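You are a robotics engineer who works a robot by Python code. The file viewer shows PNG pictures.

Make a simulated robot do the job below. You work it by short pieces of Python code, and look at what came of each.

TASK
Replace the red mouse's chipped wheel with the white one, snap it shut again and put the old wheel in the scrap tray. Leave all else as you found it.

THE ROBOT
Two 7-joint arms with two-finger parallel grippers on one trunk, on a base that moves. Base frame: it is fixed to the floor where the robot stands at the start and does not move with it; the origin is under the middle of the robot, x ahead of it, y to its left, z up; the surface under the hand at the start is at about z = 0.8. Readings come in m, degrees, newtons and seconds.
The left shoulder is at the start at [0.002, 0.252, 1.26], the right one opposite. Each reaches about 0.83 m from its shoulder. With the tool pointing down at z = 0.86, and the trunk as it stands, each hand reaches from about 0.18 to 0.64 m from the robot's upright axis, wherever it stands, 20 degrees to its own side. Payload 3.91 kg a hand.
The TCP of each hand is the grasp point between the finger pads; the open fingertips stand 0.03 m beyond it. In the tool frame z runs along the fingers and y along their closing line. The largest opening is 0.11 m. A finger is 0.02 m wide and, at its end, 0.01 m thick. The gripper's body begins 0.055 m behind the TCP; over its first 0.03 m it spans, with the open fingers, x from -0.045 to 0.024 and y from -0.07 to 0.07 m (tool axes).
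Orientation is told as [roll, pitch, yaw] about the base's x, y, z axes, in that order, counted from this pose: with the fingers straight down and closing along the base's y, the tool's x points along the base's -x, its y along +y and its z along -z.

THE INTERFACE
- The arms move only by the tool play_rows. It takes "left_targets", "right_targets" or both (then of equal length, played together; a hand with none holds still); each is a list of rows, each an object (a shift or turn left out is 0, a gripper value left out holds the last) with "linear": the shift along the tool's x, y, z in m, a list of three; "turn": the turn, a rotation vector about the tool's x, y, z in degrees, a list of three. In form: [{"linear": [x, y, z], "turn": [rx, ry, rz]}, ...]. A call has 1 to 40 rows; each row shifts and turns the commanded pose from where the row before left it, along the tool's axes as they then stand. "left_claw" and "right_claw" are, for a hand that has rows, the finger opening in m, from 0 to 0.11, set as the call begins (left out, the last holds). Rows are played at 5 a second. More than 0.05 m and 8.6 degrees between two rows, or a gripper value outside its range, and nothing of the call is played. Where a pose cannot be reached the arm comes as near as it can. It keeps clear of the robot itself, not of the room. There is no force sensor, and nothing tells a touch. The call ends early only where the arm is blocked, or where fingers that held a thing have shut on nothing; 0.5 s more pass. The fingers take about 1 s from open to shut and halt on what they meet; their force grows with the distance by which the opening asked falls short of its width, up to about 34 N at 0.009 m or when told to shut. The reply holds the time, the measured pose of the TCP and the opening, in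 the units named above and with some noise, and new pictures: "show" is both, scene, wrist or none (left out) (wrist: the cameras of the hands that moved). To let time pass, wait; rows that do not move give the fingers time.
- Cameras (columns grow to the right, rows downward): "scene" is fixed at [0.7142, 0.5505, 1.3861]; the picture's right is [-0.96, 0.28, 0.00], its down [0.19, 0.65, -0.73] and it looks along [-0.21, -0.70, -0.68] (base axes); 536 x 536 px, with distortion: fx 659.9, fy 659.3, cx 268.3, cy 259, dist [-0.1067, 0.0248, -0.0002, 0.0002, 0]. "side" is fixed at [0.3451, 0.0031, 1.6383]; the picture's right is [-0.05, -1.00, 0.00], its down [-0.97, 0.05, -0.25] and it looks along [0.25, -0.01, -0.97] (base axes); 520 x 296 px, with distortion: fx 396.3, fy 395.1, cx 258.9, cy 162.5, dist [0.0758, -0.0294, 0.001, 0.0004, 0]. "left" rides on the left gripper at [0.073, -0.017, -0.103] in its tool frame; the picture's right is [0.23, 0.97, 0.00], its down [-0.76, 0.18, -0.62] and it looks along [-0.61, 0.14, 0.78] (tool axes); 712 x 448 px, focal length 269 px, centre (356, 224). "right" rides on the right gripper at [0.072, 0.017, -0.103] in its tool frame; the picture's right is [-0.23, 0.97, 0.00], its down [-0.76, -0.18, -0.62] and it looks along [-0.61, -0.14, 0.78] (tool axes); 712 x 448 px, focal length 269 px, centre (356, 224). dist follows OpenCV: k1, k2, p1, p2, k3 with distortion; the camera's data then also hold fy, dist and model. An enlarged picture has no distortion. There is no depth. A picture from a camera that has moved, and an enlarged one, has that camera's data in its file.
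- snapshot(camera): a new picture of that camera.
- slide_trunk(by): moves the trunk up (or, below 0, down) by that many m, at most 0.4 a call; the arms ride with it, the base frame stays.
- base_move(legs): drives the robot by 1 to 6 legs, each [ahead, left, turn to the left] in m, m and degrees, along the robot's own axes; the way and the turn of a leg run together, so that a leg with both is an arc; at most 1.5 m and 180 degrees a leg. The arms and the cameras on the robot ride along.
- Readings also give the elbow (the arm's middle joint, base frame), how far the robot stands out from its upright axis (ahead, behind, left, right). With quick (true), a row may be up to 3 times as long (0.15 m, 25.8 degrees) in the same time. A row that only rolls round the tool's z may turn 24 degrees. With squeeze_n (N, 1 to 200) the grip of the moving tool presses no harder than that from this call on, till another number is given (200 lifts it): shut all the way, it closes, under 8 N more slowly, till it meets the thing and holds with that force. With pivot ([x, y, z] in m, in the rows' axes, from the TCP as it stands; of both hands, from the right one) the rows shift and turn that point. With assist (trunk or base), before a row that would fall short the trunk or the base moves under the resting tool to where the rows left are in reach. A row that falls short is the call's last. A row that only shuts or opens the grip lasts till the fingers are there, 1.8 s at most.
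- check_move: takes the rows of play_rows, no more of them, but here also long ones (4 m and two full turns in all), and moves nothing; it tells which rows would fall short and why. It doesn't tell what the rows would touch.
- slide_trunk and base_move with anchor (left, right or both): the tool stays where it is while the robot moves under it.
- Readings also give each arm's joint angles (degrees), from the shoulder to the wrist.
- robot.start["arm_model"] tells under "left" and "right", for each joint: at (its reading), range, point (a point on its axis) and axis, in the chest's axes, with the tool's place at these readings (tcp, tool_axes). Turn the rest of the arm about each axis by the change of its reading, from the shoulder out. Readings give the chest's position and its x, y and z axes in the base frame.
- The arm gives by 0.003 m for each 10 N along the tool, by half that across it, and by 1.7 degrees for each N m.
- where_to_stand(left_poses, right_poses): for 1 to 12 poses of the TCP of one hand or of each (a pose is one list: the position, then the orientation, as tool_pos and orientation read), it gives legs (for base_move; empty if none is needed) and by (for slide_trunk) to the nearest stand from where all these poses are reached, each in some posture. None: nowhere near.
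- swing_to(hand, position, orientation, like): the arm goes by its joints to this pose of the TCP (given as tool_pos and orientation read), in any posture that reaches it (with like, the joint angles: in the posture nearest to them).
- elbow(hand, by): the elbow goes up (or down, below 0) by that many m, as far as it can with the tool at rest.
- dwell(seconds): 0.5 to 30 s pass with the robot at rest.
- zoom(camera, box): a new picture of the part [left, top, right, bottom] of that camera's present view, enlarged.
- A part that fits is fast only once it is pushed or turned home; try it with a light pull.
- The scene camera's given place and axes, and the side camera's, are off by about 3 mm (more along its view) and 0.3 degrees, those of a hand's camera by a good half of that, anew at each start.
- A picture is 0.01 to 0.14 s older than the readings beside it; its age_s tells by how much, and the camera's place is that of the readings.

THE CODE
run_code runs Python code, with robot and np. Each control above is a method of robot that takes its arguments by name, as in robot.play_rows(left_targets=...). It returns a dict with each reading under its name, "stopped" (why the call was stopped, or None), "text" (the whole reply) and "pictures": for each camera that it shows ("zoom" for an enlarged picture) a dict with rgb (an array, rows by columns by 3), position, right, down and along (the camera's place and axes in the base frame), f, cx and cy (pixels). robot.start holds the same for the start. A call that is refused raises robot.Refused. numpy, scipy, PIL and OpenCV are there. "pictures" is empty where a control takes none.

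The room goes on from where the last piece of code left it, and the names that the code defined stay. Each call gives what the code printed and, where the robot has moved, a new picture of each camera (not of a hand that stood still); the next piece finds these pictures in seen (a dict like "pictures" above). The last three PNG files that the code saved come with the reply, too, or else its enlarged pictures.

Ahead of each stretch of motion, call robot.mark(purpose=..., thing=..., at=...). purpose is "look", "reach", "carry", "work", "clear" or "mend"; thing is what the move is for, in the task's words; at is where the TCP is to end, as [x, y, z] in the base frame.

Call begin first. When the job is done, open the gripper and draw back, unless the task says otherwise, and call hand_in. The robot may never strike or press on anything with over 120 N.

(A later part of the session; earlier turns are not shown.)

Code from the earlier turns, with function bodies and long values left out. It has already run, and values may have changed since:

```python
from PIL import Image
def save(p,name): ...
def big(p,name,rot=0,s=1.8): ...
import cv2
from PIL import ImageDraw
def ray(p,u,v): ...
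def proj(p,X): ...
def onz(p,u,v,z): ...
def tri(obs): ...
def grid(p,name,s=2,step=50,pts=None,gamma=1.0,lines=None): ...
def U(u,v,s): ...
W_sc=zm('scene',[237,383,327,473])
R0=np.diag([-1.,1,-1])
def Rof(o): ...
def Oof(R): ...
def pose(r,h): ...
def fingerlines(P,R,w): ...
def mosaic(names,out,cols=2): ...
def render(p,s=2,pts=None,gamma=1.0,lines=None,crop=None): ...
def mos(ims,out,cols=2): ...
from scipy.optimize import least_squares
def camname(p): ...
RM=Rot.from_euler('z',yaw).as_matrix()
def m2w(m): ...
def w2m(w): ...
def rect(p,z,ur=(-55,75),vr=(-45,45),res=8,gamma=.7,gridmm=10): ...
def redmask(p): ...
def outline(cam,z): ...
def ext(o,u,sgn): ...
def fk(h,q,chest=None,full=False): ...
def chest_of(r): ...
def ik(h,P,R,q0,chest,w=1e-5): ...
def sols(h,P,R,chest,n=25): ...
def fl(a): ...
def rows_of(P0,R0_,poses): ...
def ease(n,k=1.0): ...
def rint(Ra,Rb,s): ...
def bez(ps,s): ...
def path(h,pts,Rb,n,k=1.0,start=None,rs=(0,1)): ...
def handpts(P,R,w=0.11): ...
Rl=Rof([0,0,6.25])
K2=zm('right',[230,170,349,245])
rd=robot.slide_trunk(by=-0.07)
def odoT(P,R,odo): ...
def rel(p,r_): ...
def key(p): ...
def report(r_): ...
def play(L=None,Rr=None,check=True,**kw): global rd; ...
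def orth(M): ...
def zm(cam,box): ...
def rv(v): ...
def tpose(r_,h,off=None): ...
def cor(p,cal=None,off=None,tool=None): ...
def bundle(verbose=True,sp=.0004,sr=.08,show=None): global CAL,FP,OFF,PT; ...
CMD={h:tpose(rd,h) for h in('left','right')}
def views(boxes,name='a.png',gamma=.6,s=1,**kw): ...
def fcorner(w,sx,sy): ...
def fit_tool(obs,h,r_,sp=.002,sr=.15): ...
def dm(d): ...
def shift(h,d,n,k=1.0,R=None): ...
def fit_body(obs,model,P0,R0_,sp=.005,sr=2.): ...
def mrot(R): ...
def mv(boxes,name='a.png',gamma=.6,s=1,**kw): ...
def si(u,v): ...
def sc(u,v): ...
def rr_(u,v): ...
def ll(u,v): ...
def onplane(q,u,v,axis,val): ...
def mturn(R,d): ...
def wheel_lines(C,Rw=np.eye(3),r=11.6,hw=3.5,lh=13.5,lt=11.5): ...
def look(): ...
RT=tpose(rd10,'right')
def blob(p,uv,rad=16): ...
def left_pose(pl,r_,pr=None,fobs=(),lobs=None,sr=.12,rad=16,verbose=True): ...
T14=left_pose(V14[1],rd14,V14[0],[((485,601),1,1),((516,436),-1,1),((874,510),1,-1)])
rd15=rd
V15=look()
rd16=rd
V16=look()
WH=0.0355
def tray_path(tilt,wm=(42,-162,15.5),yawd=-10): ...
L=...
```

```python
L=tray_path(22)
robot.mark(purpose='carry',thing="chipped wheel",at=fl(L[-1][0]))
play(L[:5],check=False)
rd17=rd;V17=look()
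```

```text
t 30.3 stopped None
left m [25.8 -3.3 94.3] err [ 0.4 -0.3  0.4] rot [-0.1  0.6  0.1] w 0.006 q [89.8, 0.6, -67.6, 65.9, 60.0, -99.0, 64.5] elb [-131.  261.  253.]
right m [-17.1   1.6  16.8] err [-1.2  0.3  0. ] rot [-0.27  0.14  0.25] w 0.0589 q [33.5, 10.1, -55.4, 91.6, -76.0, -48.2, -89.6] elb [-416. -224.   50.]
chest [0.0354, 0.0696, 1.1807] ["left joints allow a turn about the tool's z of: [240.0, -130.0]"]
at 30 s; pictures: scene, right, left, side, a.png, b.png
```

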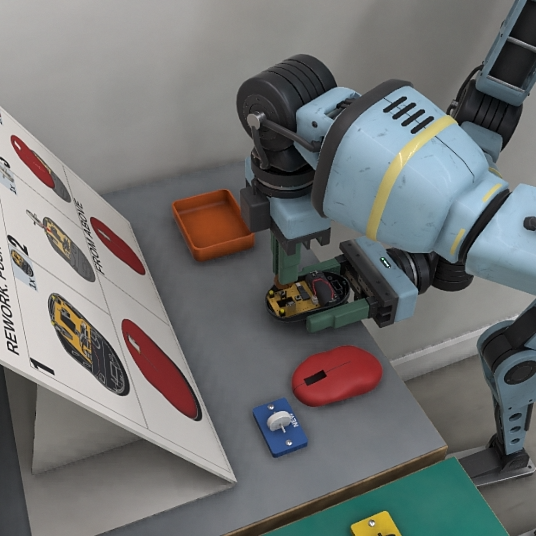

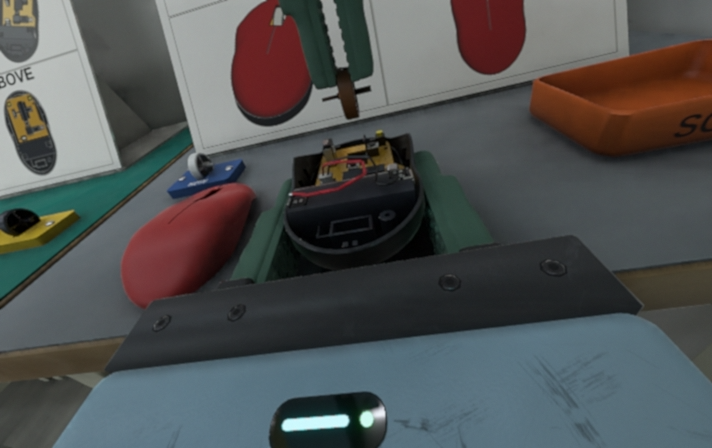

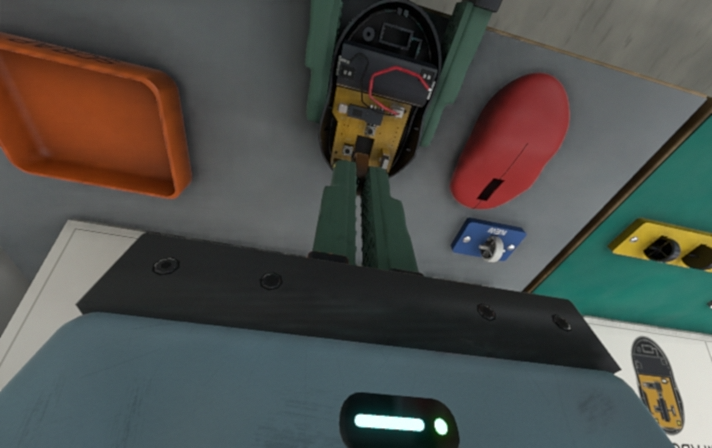

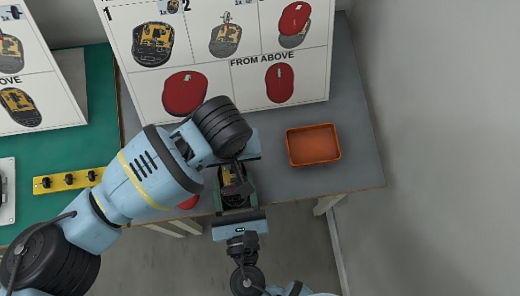

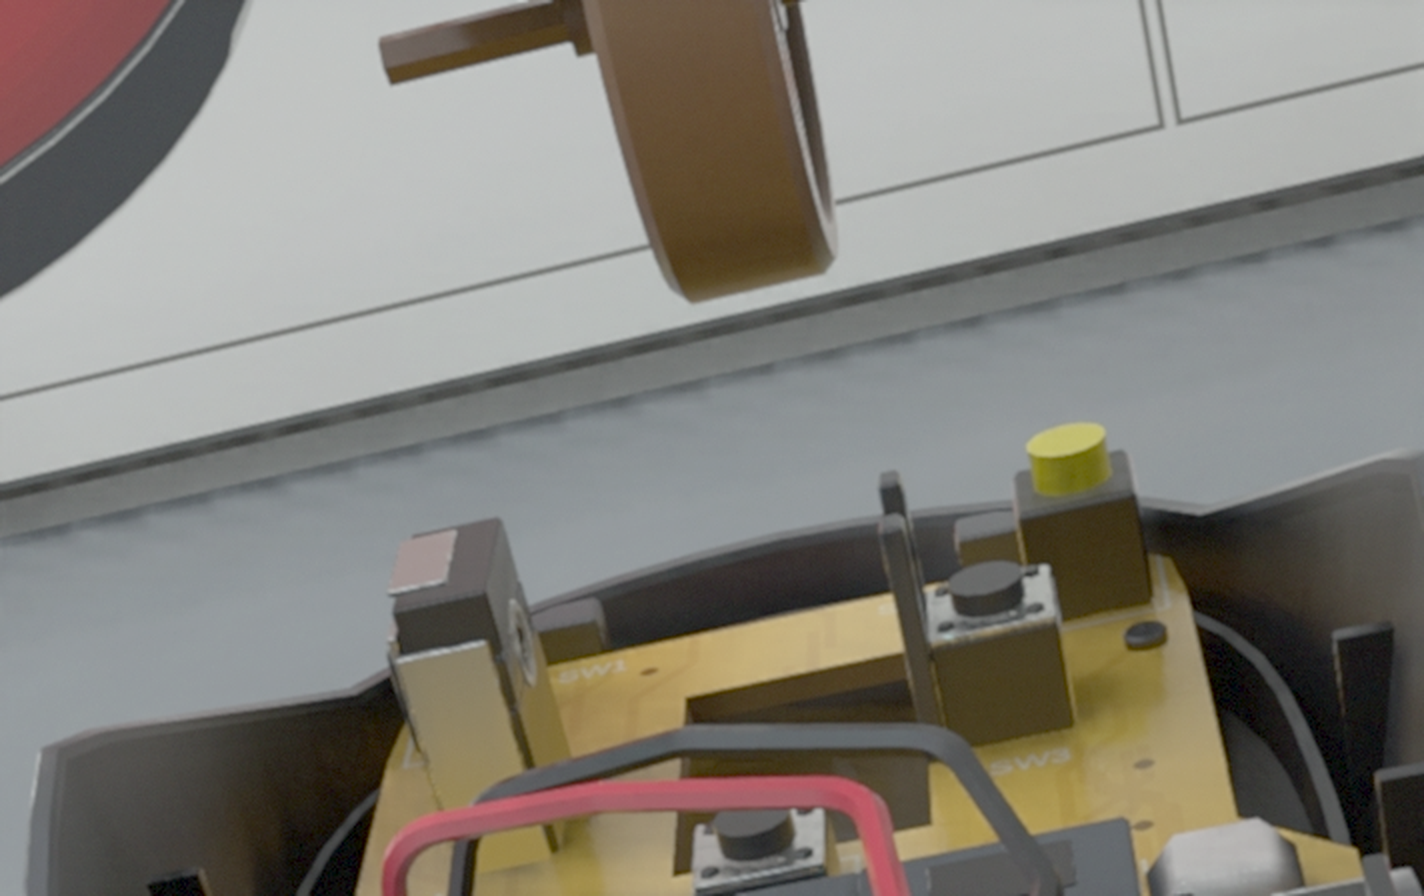

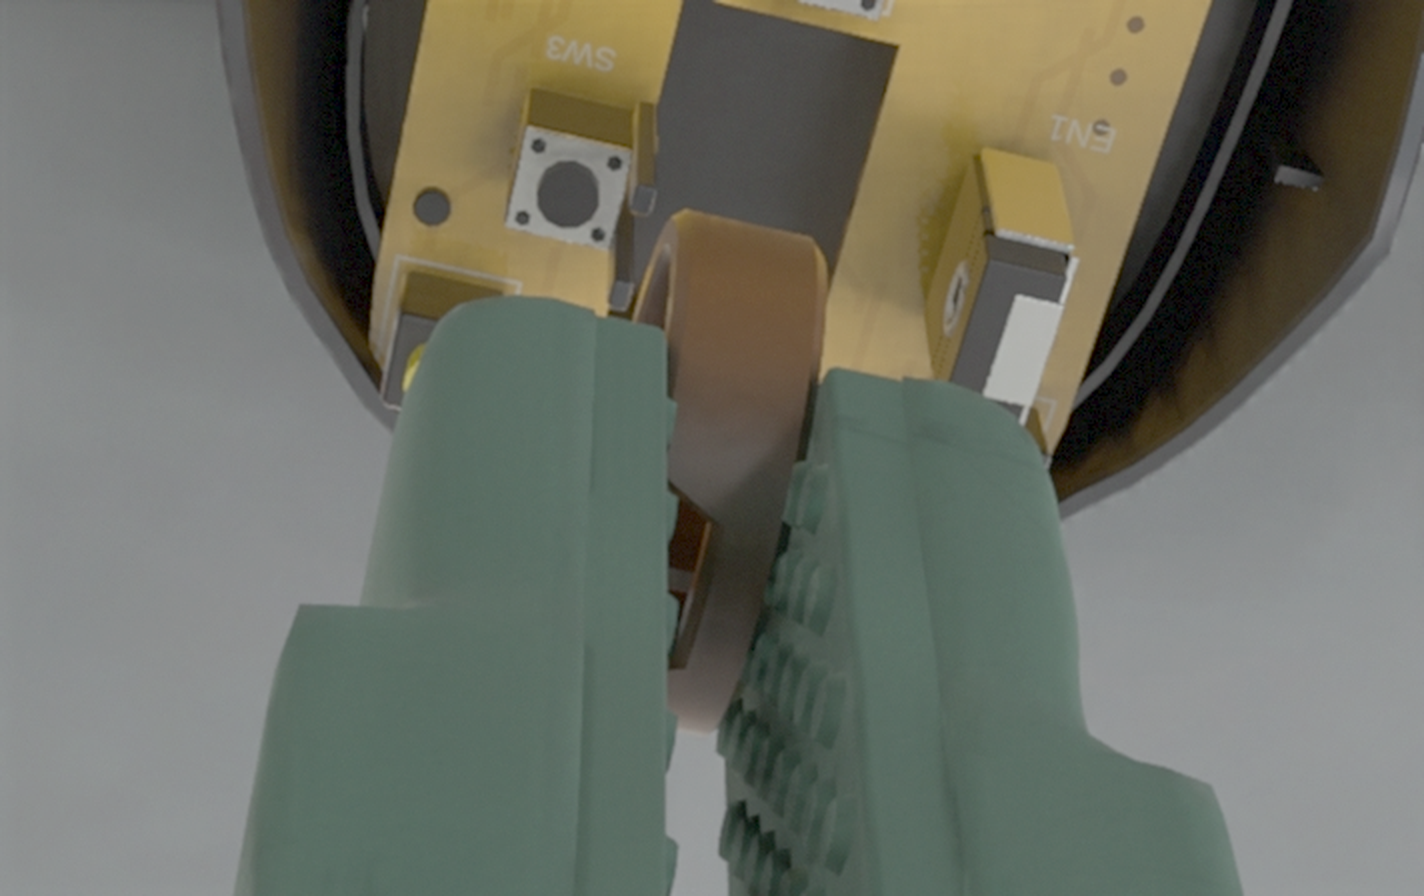

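```python
HV=[('right',[290,65,409,140]),('left',[300,115,419,190]),('scene',[250,245,340,335])]
H17=[zm(*b) for b in HV];T17=left_pose(H17[1],rd17)
play(L[5:])
rd18=rd
V18=views([('scene',[165,170,275,280]),('left',[270,110,450,230])])
HUB=zm('left',[540,120,712,240]);render(HUB,2,gamma=.55).save('b.png')
```

```text
left tool [26.2  -3.51 94.52] [-0.09  0.6  -0.07] cost 0.5 7
t 33.0 stopped None
left m [  32.3 -152.9   48.8] err [-0.4 -0.3  0.4] rot [-0.14  0.15  0.24] w 0.006 q [87.0, -16.4, -72.6, 46.9, 47.0, -69.1, 57.6] elb [-166.  166.  244.]
right m [-17.2   1.6  17. ] err [-1.4  0.2  0.2] rot [-0.28  0.12 -0.05] w 0.0589 q [33.6, 10.1, -55.4, 91.7, -76.0, -48.2, -89.6] elb [-413. -224.   49.]
chest [0.0352, 0.0697, 1.1805] ["left joints allow a turn about the tool's z of: [230.0, -60.0]"]
at 33 s; pictures: scene, right, left, side, a.png, b.png
```

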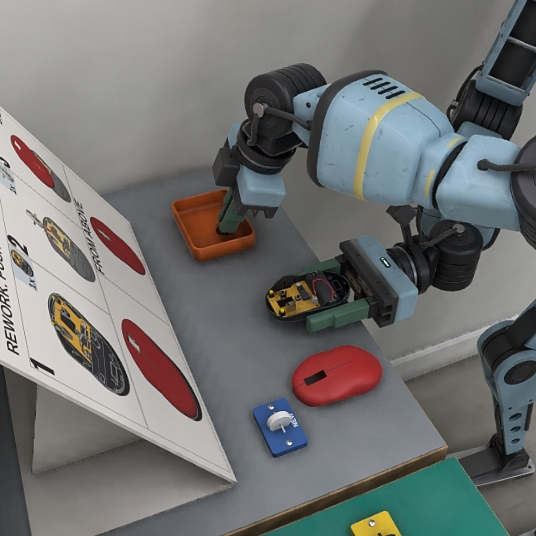

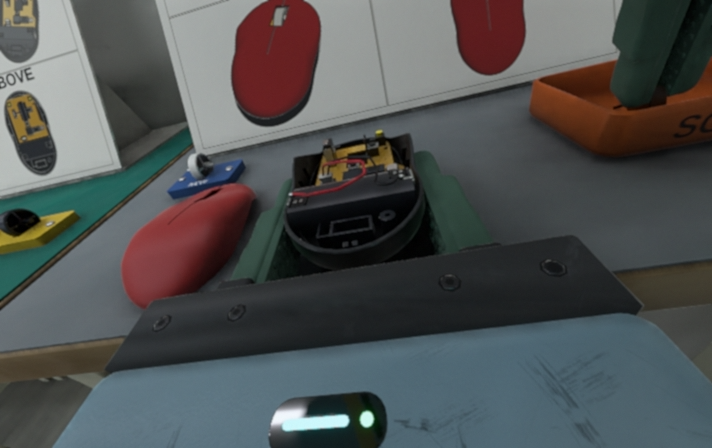

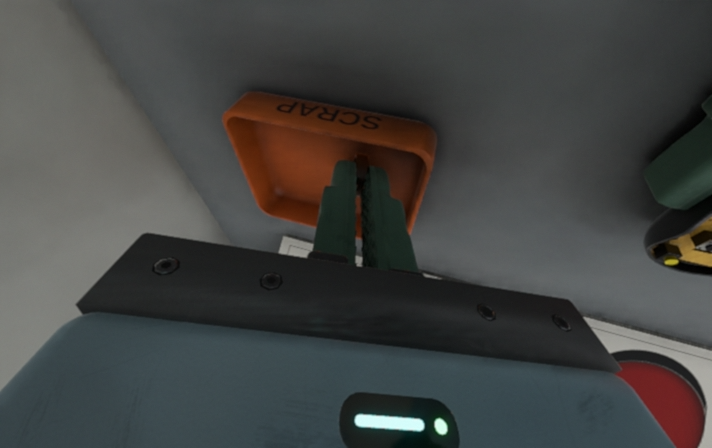

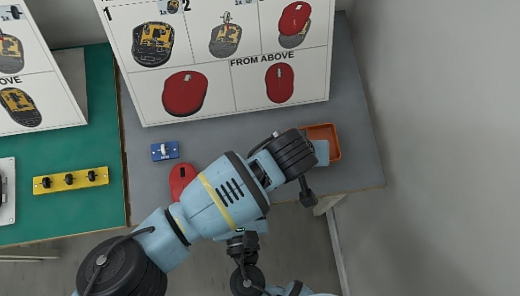

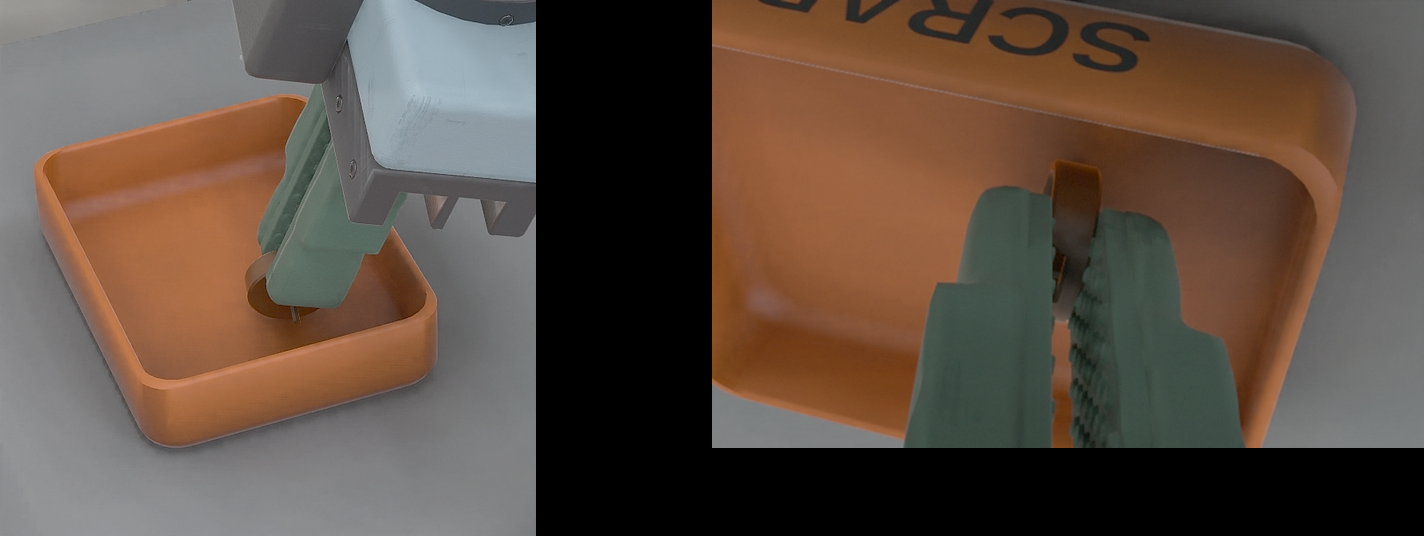

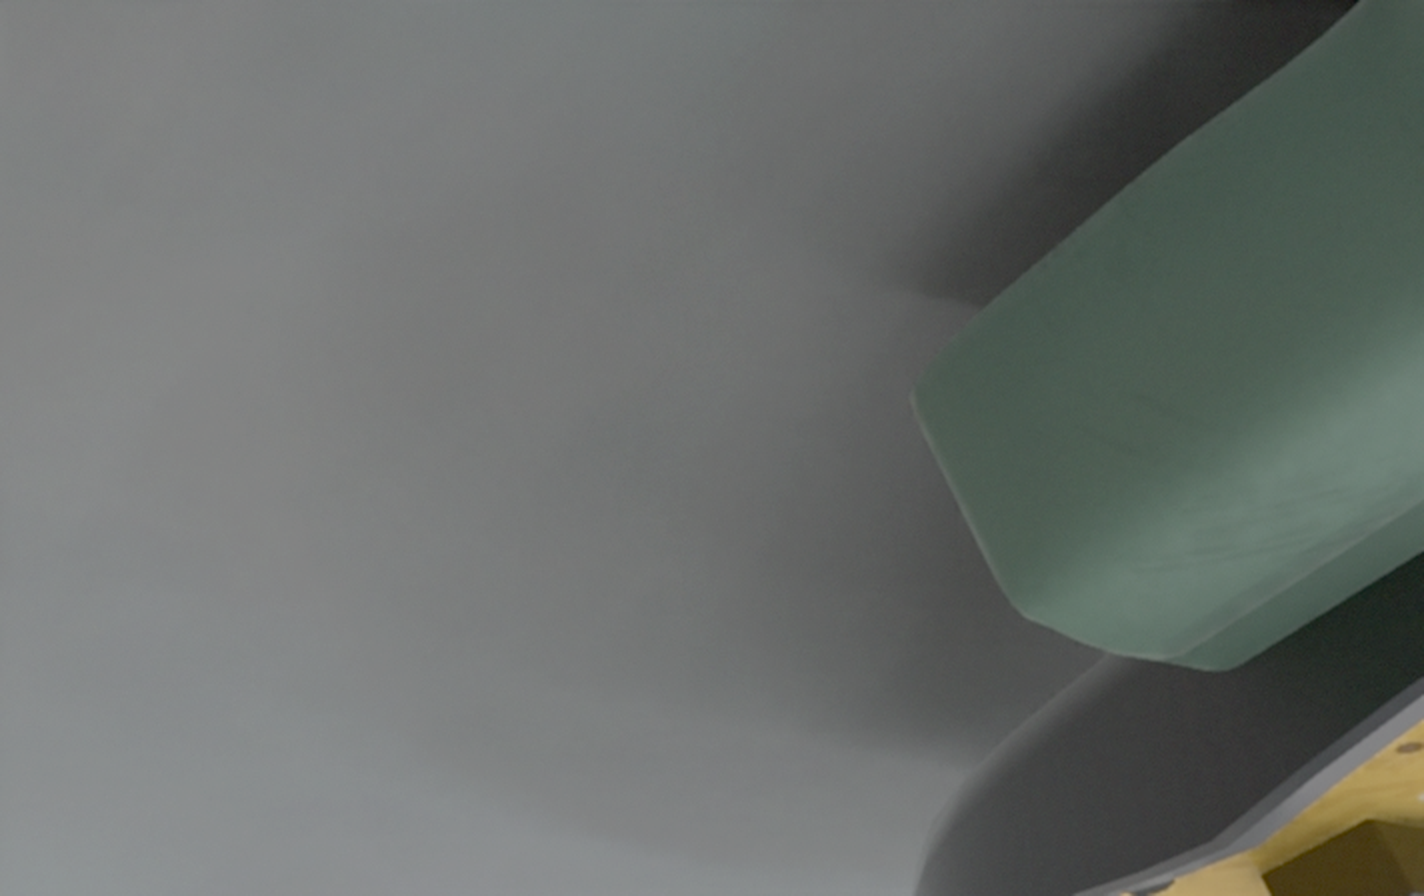

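```python
robot.mark(purpose='clear',thing="chipped wheel",at=fl(CMD['left'][0]))
play(shift('left',[0,0,0],1),left_claw=0.018,check=False)
def rectv(p,v,uc,zc,half=15,res=20,gamma=.8,tool=None):
    q=cor(p,tool=tool)
    us=np.arange(uc-half,uc+half,1/res);zs=np.arange(zc+half,zc-half,-1/res)
    Uu,Z=np.meshgrid(us,zs)
    uv=proj(q,m2w(np.stack([Uu,np.full_like(Uu,v),Z],-1))).astype(np.float32)
    a=cv2.remap(np.asarray(p['rgb']).astype(np.uint8),uv[...,0],uv[...,1],cv2.INTER_CUBIC)
    im=Image.fromarray((255*(a/255.)**gamma).astype(np.uint8));d=ImageDraw.Draw(im,'RGBA')
    d.line([(0,half*res),(im.width,half*res)],fill=(0,255,255,90));d.line([(half*res,0),(half*res,im.height)],fill=(0,255,255,90))
    return im
hx,tk=w2m(PT['hex']),w2m(PT['thick']);print(hx,tk)
CN=np.array([94.3,tk[1]+11.55,15.7]);CN[0]=(hx[0]+tk[0])/2;CN[2]=(hx[2]+tk[2])/2;print(CN)
mos([rectv(K2,CN[1]-3.3,CN[0],CN[2]),rectv(W_sc,hx[1],hx[0],hx[2],3,100),rectv(H17[2],-3.5+13.5,26,59,3,100,gamma=.5),render(zm('scene',[165,170,275,280]),1,gamma=.7)],'a.png')
```

```text
t 33.5 stopped None
left m [  34.3 -153.9   48.1] err [ 1.6 -1.3 -0.3] rot [-0.01  0.43  0.27] w 0.0178 q [87.1, -16.8, -72.4, 46.0, 47.4, -69.2, 57.0] elb [-168.  166.  242.]
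right m [-17.1   1.3  16.8] err [-1.2  0.   0. ] rot [-0.27  0.13  0.05] w 0.0589 q [33.6, 10.1, -55.4, 91.7, -76.0, -48.2, -89.6] elb [-413. -224.   49.]
chest [0.0356, 0.0695, 1.1804] ["left joints allow a turn about the tool's z of: [230.0, -60.0]"]
[ 94.0004 153.4853  15.7608] [ 94.0099 128.3906  15.5573]
[ 94.0052 139.9406  15.659 ]
at 34 s; pictures: scene, left, side, a.png
```

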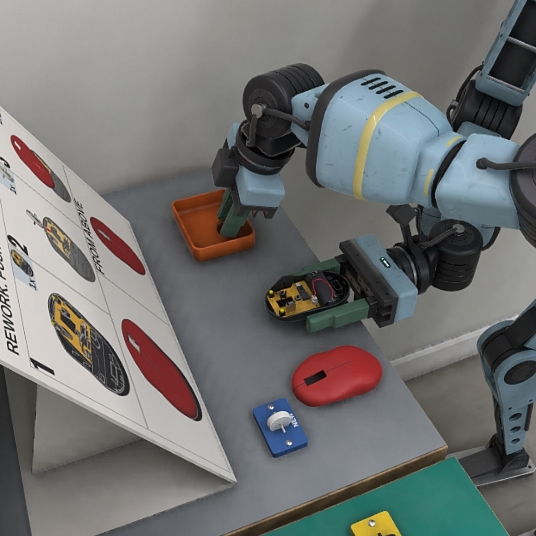

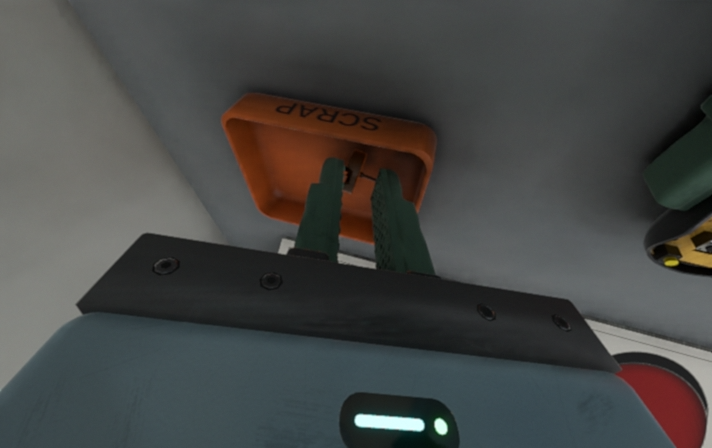

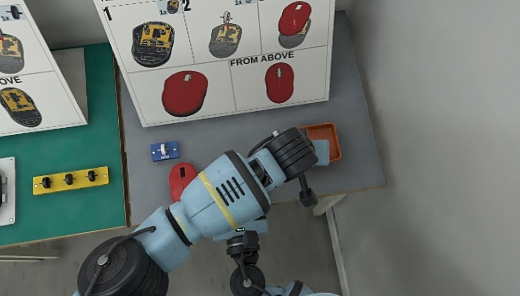

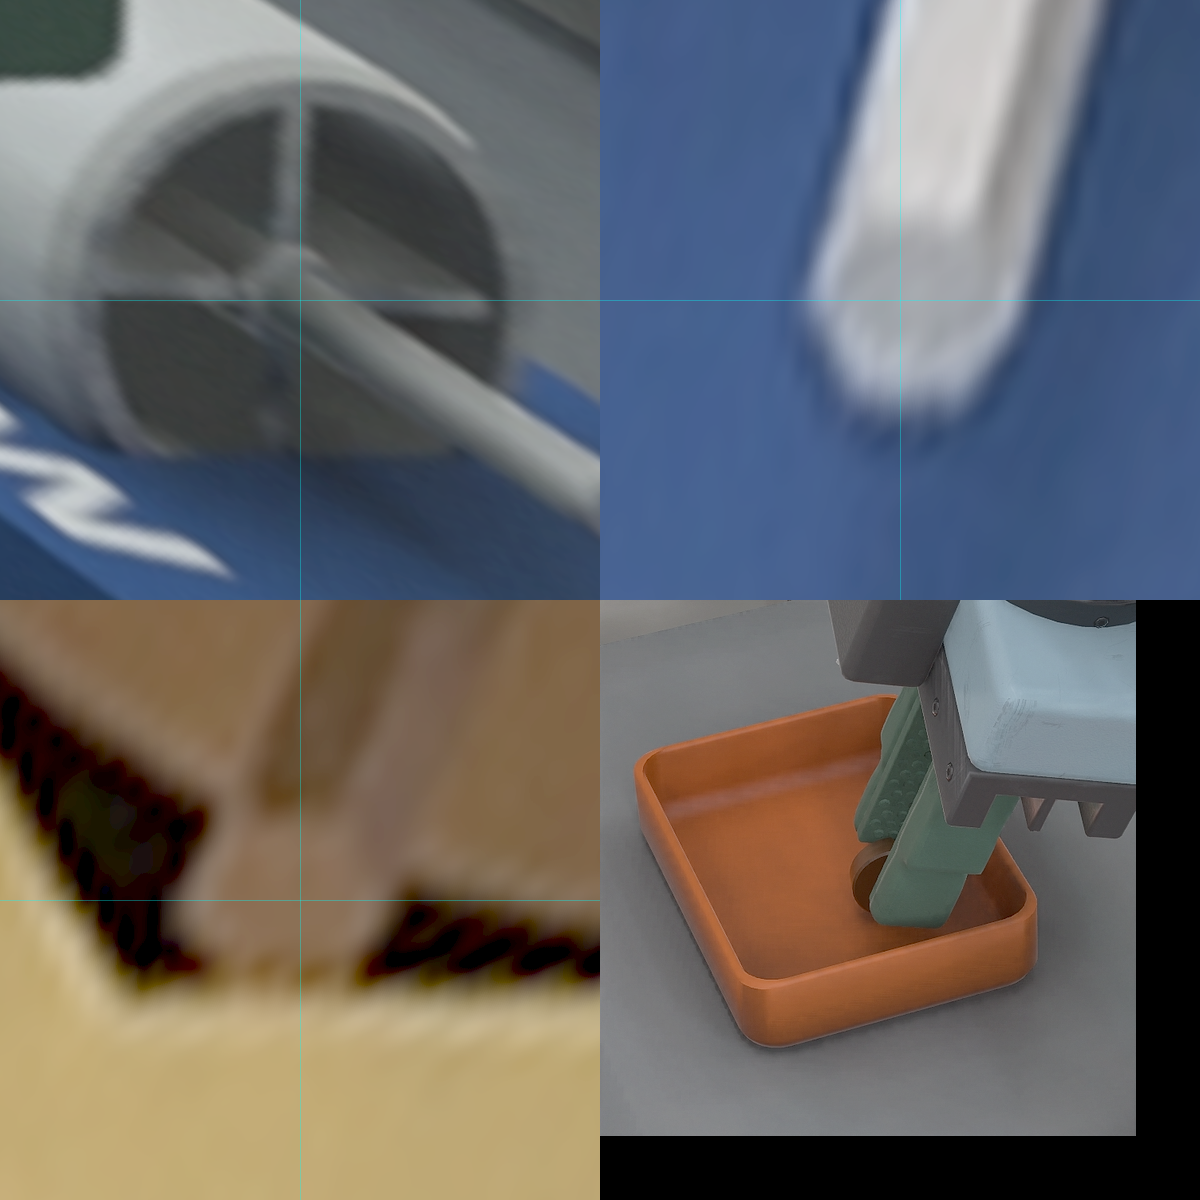

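```python
Rw=mturn(Rl,[0,-0.4,-0.1])
tg=[CN[0]-0.3,CN[1]+0.2,CN[2]+35.4]
P0=w2m(CMD['left'][0])
L=path('left',[m2w(P0+[-10,10,55]),m2w([30,-110,110]),m2w([80,60,110]),m2w([tg[0],tg[1],105]),m2w([tg[0],tg[1],85]),m2w(tg)],Rw,17,k=.75,rs=(0.05,.75))
for P,R in L: print(w2m(P+R[:,2]*.03).round(),end=' ')
robot.mark(purpose='reach',thing="white wheel",at=fl(m2w(tg)))
play(L)
rd19=rd
NV=[('left',[300,135,419,210]),('right',[145,125,264,200]),('scene',[232,370,322,460]),('scene',[165,170,275,280])]
V19=views(NV);render(V19[0],2,gamma=.7).save('b.png')
```

```text
[  39. -159.   28.] [  38. -155.   37.] [  37. -148.   48.] [  38. -133.   58.] [  41. -111.   66.] [ 47. -80.  71.] [ 56. -41.  74.] [65.  2. 75.] [74. 43. 73.] [82. 79. 70.] [ 87. 106.  64.] [ 91. 124.  57.] [ 93. 134.  49.] [ 94. 138.  40.] [ 94. 140.  32.] [ 94. 140.  25.] [ 94. 140.  21.] t 37.4 stopped None
left m [ 93.3 139.6  53.1] err [-0.4 -0.5  2. ] rot [0.2  0.1  0.25] w 0.0178 q [87.1, 16.3, -65.9, 65.0, 60.4, -93.1, 49.0] elb [-128.  352.  244.]
right m [-17.1   1.4  16.9] err [-1.2  0.1  0.1] rot [-0.27  0.13  0.15] w 0.0589 q [33.5, 10.1, -55.4, 91.7, -76.0, -48.2, -89.6] elb [-415. -223.   51.]
chest [0.0354, 0.0696, 1.1806] ["left joints allow a turn about the tool's z of: [220.0, -160.0]"]
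at 37 s; pictures: scene, left, side, a.png, b.png
```

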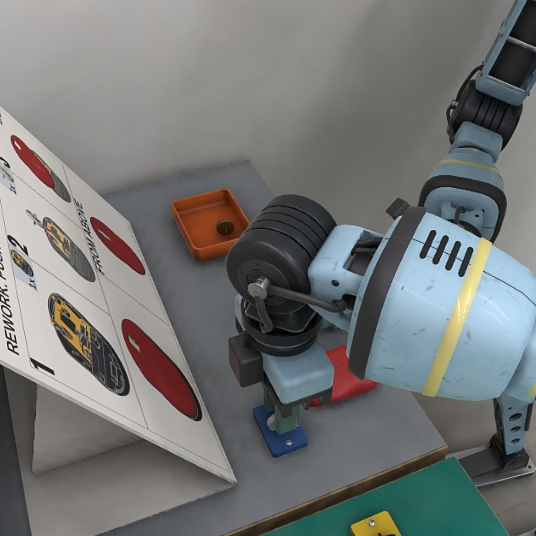

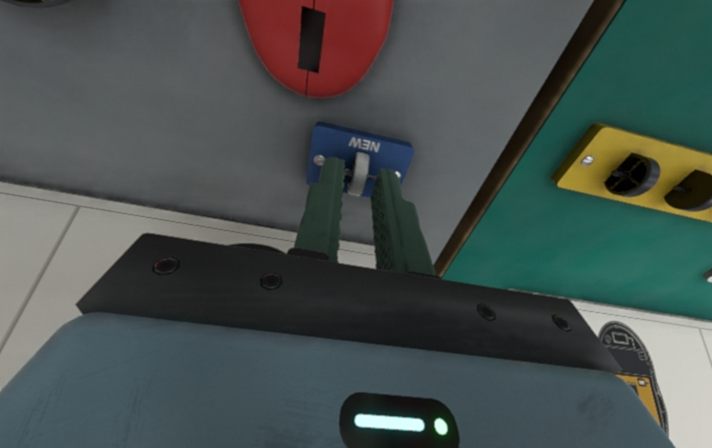

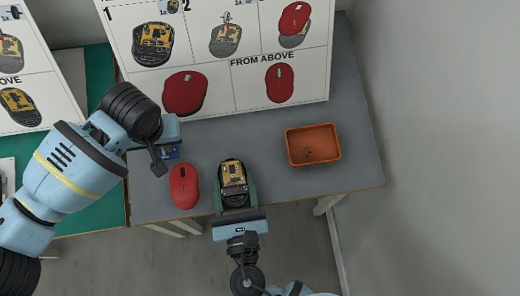

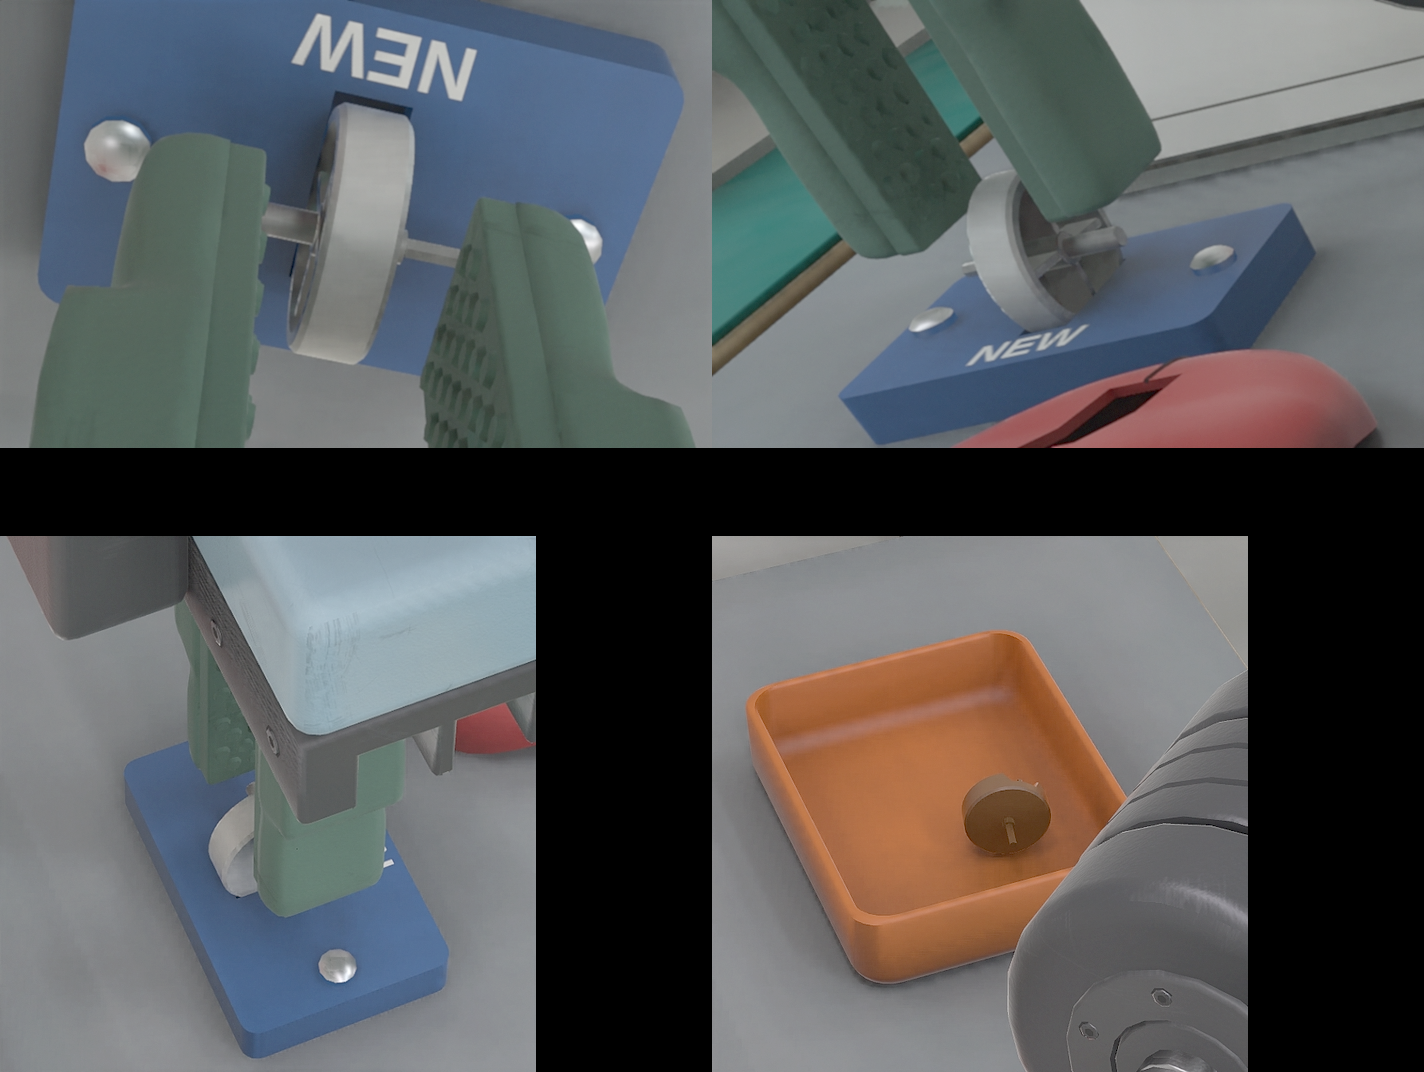

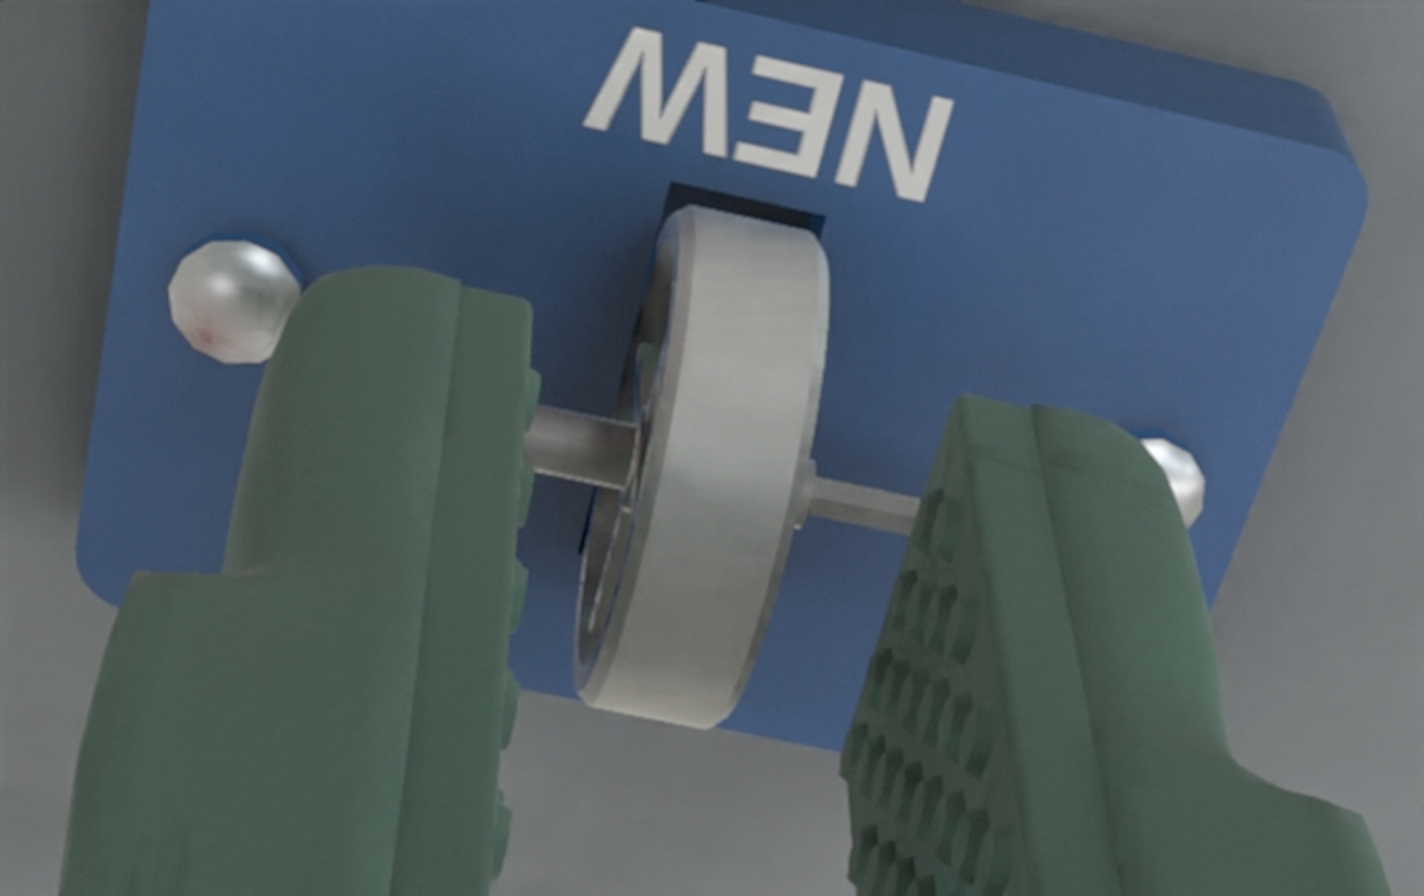

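```python
w=rd19['left_gripper_width']
qr=cor(V19[1],tool=RT);qs=cor(V19[2])
print('check',proj(qr,PT['scrR']),proj(qr,PT['scrL']),proj(qr,PT['thick']),proj(qs,PT['scrL']))
off=np.mean([np.array([1213-712,258])-proj(qr,PT['scrR']),np.array([931-712,319])-proj(qr,PT['scrL'])],0);print(off)
P,R=pose(rd19,'left')
def f(x):
    T=(P+x[:3],rv(x[3:])@R);ql=cor(V19[0],tool=T);r=list((proj(ql,PT['scrR'])-U(235,301,2))/1.5)
    for uv,sx,sy in(((922-712,253),1,1),((1058-712,225),1,-1)): r+=list((proj(qr,T[0]+T[1]@fcorner(w,sx,sy))+off-uv)/2)
    r+=list((proj(qs,T[0]+T[1]@fcorner(w,-1,-1))-[209,785-536])/1.)
    return np.r_[r,x[:3]/.002,x[3:]/np.radians(.1)]
s=least_squares(f,np.zeros(6),x_scale=.001);T19=(P+s.x[:3],rv(s.x[3:])@R);print(w2m(T19[0]),w2m(T19[0])-CN,s.cost,mrot(T19[1]@R0))
```

```text
check [495.3469 258.7177] [213.4286 320.4996] [403.111  234.9448] [337.3882 429.9265]
[ 5.6123 -1.1087]
[ 93.1558 139.4173  52.215 ] [-0.8493 -0.5233 36.5559] 9.343217789803584 [ 0.23 -0.33  0.18]
at 37 s; pictures: none, as the robot has not moved
```

```python
CMD['left']=(T19[0],CMD['left'][1])
play(shift('left',[0.8,0.5,-1.0],1),left_claw=0.0,check=False)
rd20=rd
V20=views(NV[:3]);mos([render(V20[0],1,gamma=.7),render(V15[1],1,gamma=.55)],'b.png')
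```

```text
t 38.0 stopped None
left m [ 93.4 139.3  52.6] err [-0.5 -0.6  1.4] rot [0.1  0.2  0.05] w 0.0059 q [87.0, 16.2, -65.9, 64.9, 60.4, -93.0, 48.9] elb [-130.  355.  241.]
right m [-17.1   1.3  16.9] err [-1.2  0.   0.1] rot [-0.27  0.13 -0.05] w 0.0589 q [33.5, 10.1, -55.4, 91.6, -76.0, -48.2, -89.6] elb [-415. -223.   51.]
chest [0.0354, 0.0695, 1.1806] ["left joints allow a turn about the tool's z of: [220.0, -160.0]"]
at 38 s; pictures: scene, left, side, a.png, b.png
```

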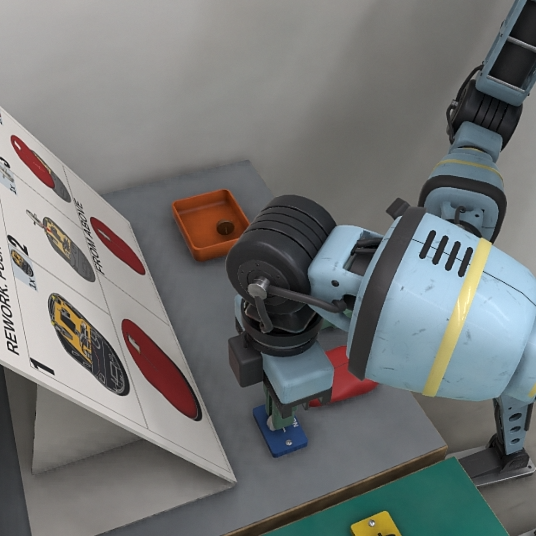

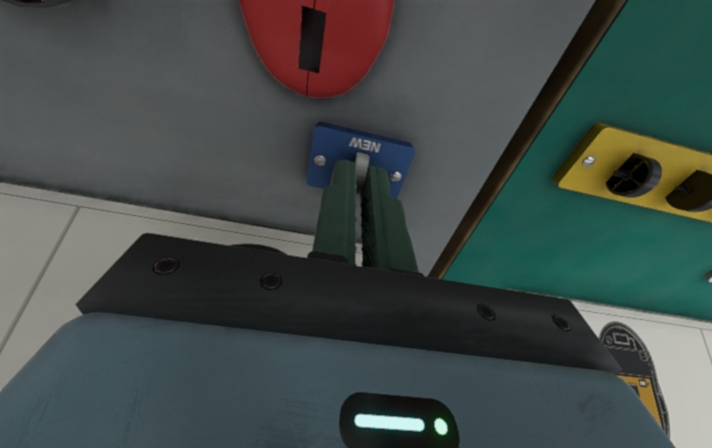

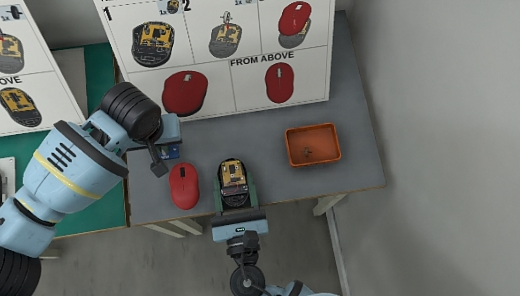

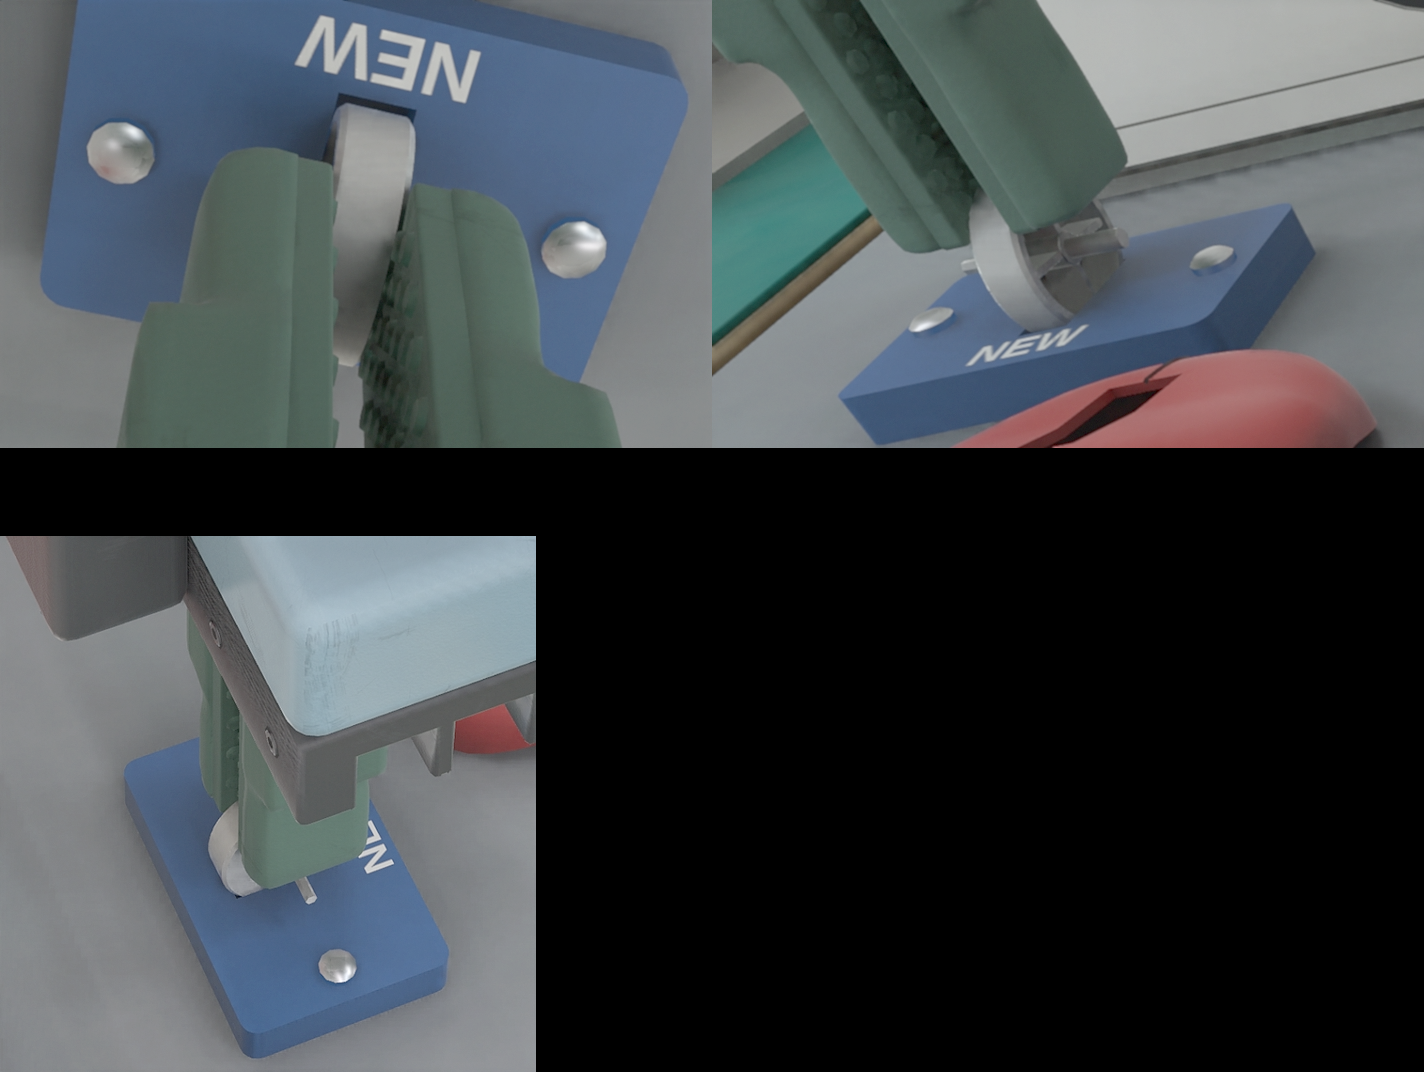

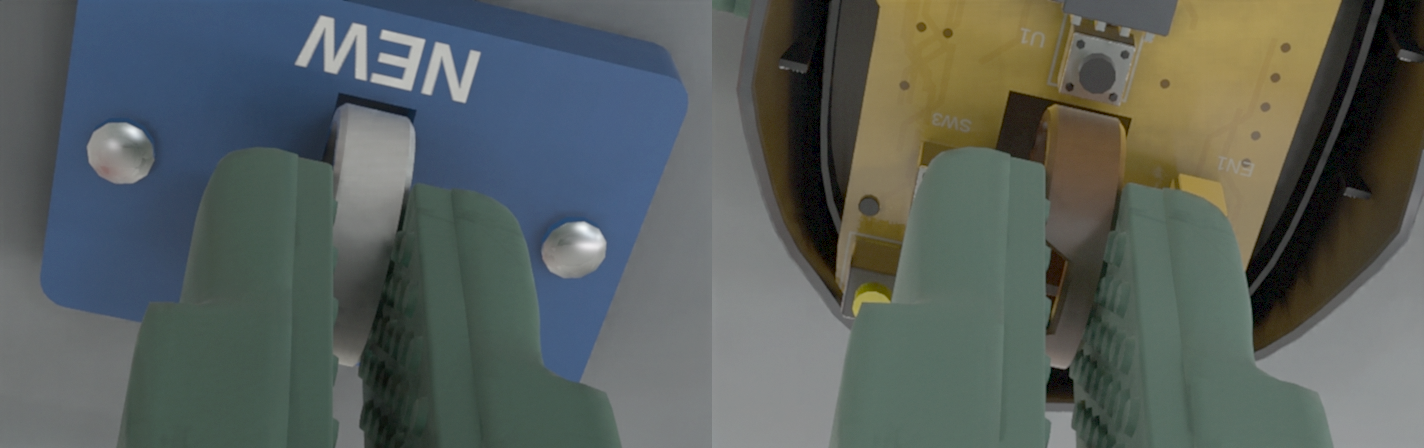

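```python
P0=w2m(CMD['left'][0]);Rw=mturn(Rl,[-0.1,0,-0.25])
tg=[25.0,-0.8,79.5]
up=[(m2w(P0+[0,0,z]),CMD['left'][1]) for z in(3,10)]
L=up+path('left',[m2w(P0+[0,0,50]),m2w([80,110,110]),m2w([tg[0],tg[1],115]),m2w([tg[0],tg[1],100]),m2w(tg)],Rw,13,k=.6,start=up[-1])
for P,R in L: print(w2m(P+R[:,2]*.048).round(1),end=' ')
robot.mark(purpose='carry',thing="white wheel",at=fl(m2w([25.0,-2.9,69.6])))
play(L)
rd21=rd;V21=look();T21=left_pose(V21[1],rd21)
```

```text
[ 94.3 139.9   6.2] [ 94.3 139.9  13.2] [ 94.  139.4  20.9] [ 92.7 136.5  30.3] [ 89.1 129.3  39.8] [ 82.6 115.9  47.9] [73.1 96.3 53.9] [61.4 72.5 57.4] [49.4 48.2 58.2] [39.  27.2 56.4] [31.5 12.2 52.4] [27.3  3.6 47. ] [25.5  0.1 41. ] [25.  -0.8 35.6] [25.  -0.9 31.5] t 41.5 stopped None
left m [25.4 -0.8 77.1] err [ 0.4 -0.  -2.4] rot [0.1 0.4 0.3] w 0.0059 q [88.9, 1.1, -69.1, 65.2, 59.8, -97.0, 64.2] elb [-129.  263.  245.]
right m [-17.1   1.3  16.8] err [-1.2  0.   0. ] rot [-0.36  0.18  0.15] w 0.0589 q [33.5, 10.1, -55.4, 91.6, -76.1, -48.2, -89.5] elb [-415. -223.   51.]
chest [0.0349, 0.0691, 1.1812] ["left joints allow a turn about the tool's z of: [240.0, -130.0]"]
left tool [26.33 -0.21 78.14] [0.01 0.4  0.03] cost 0.7 5
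at 41 s; pictures: scene, left, side, a.png, b.png
```

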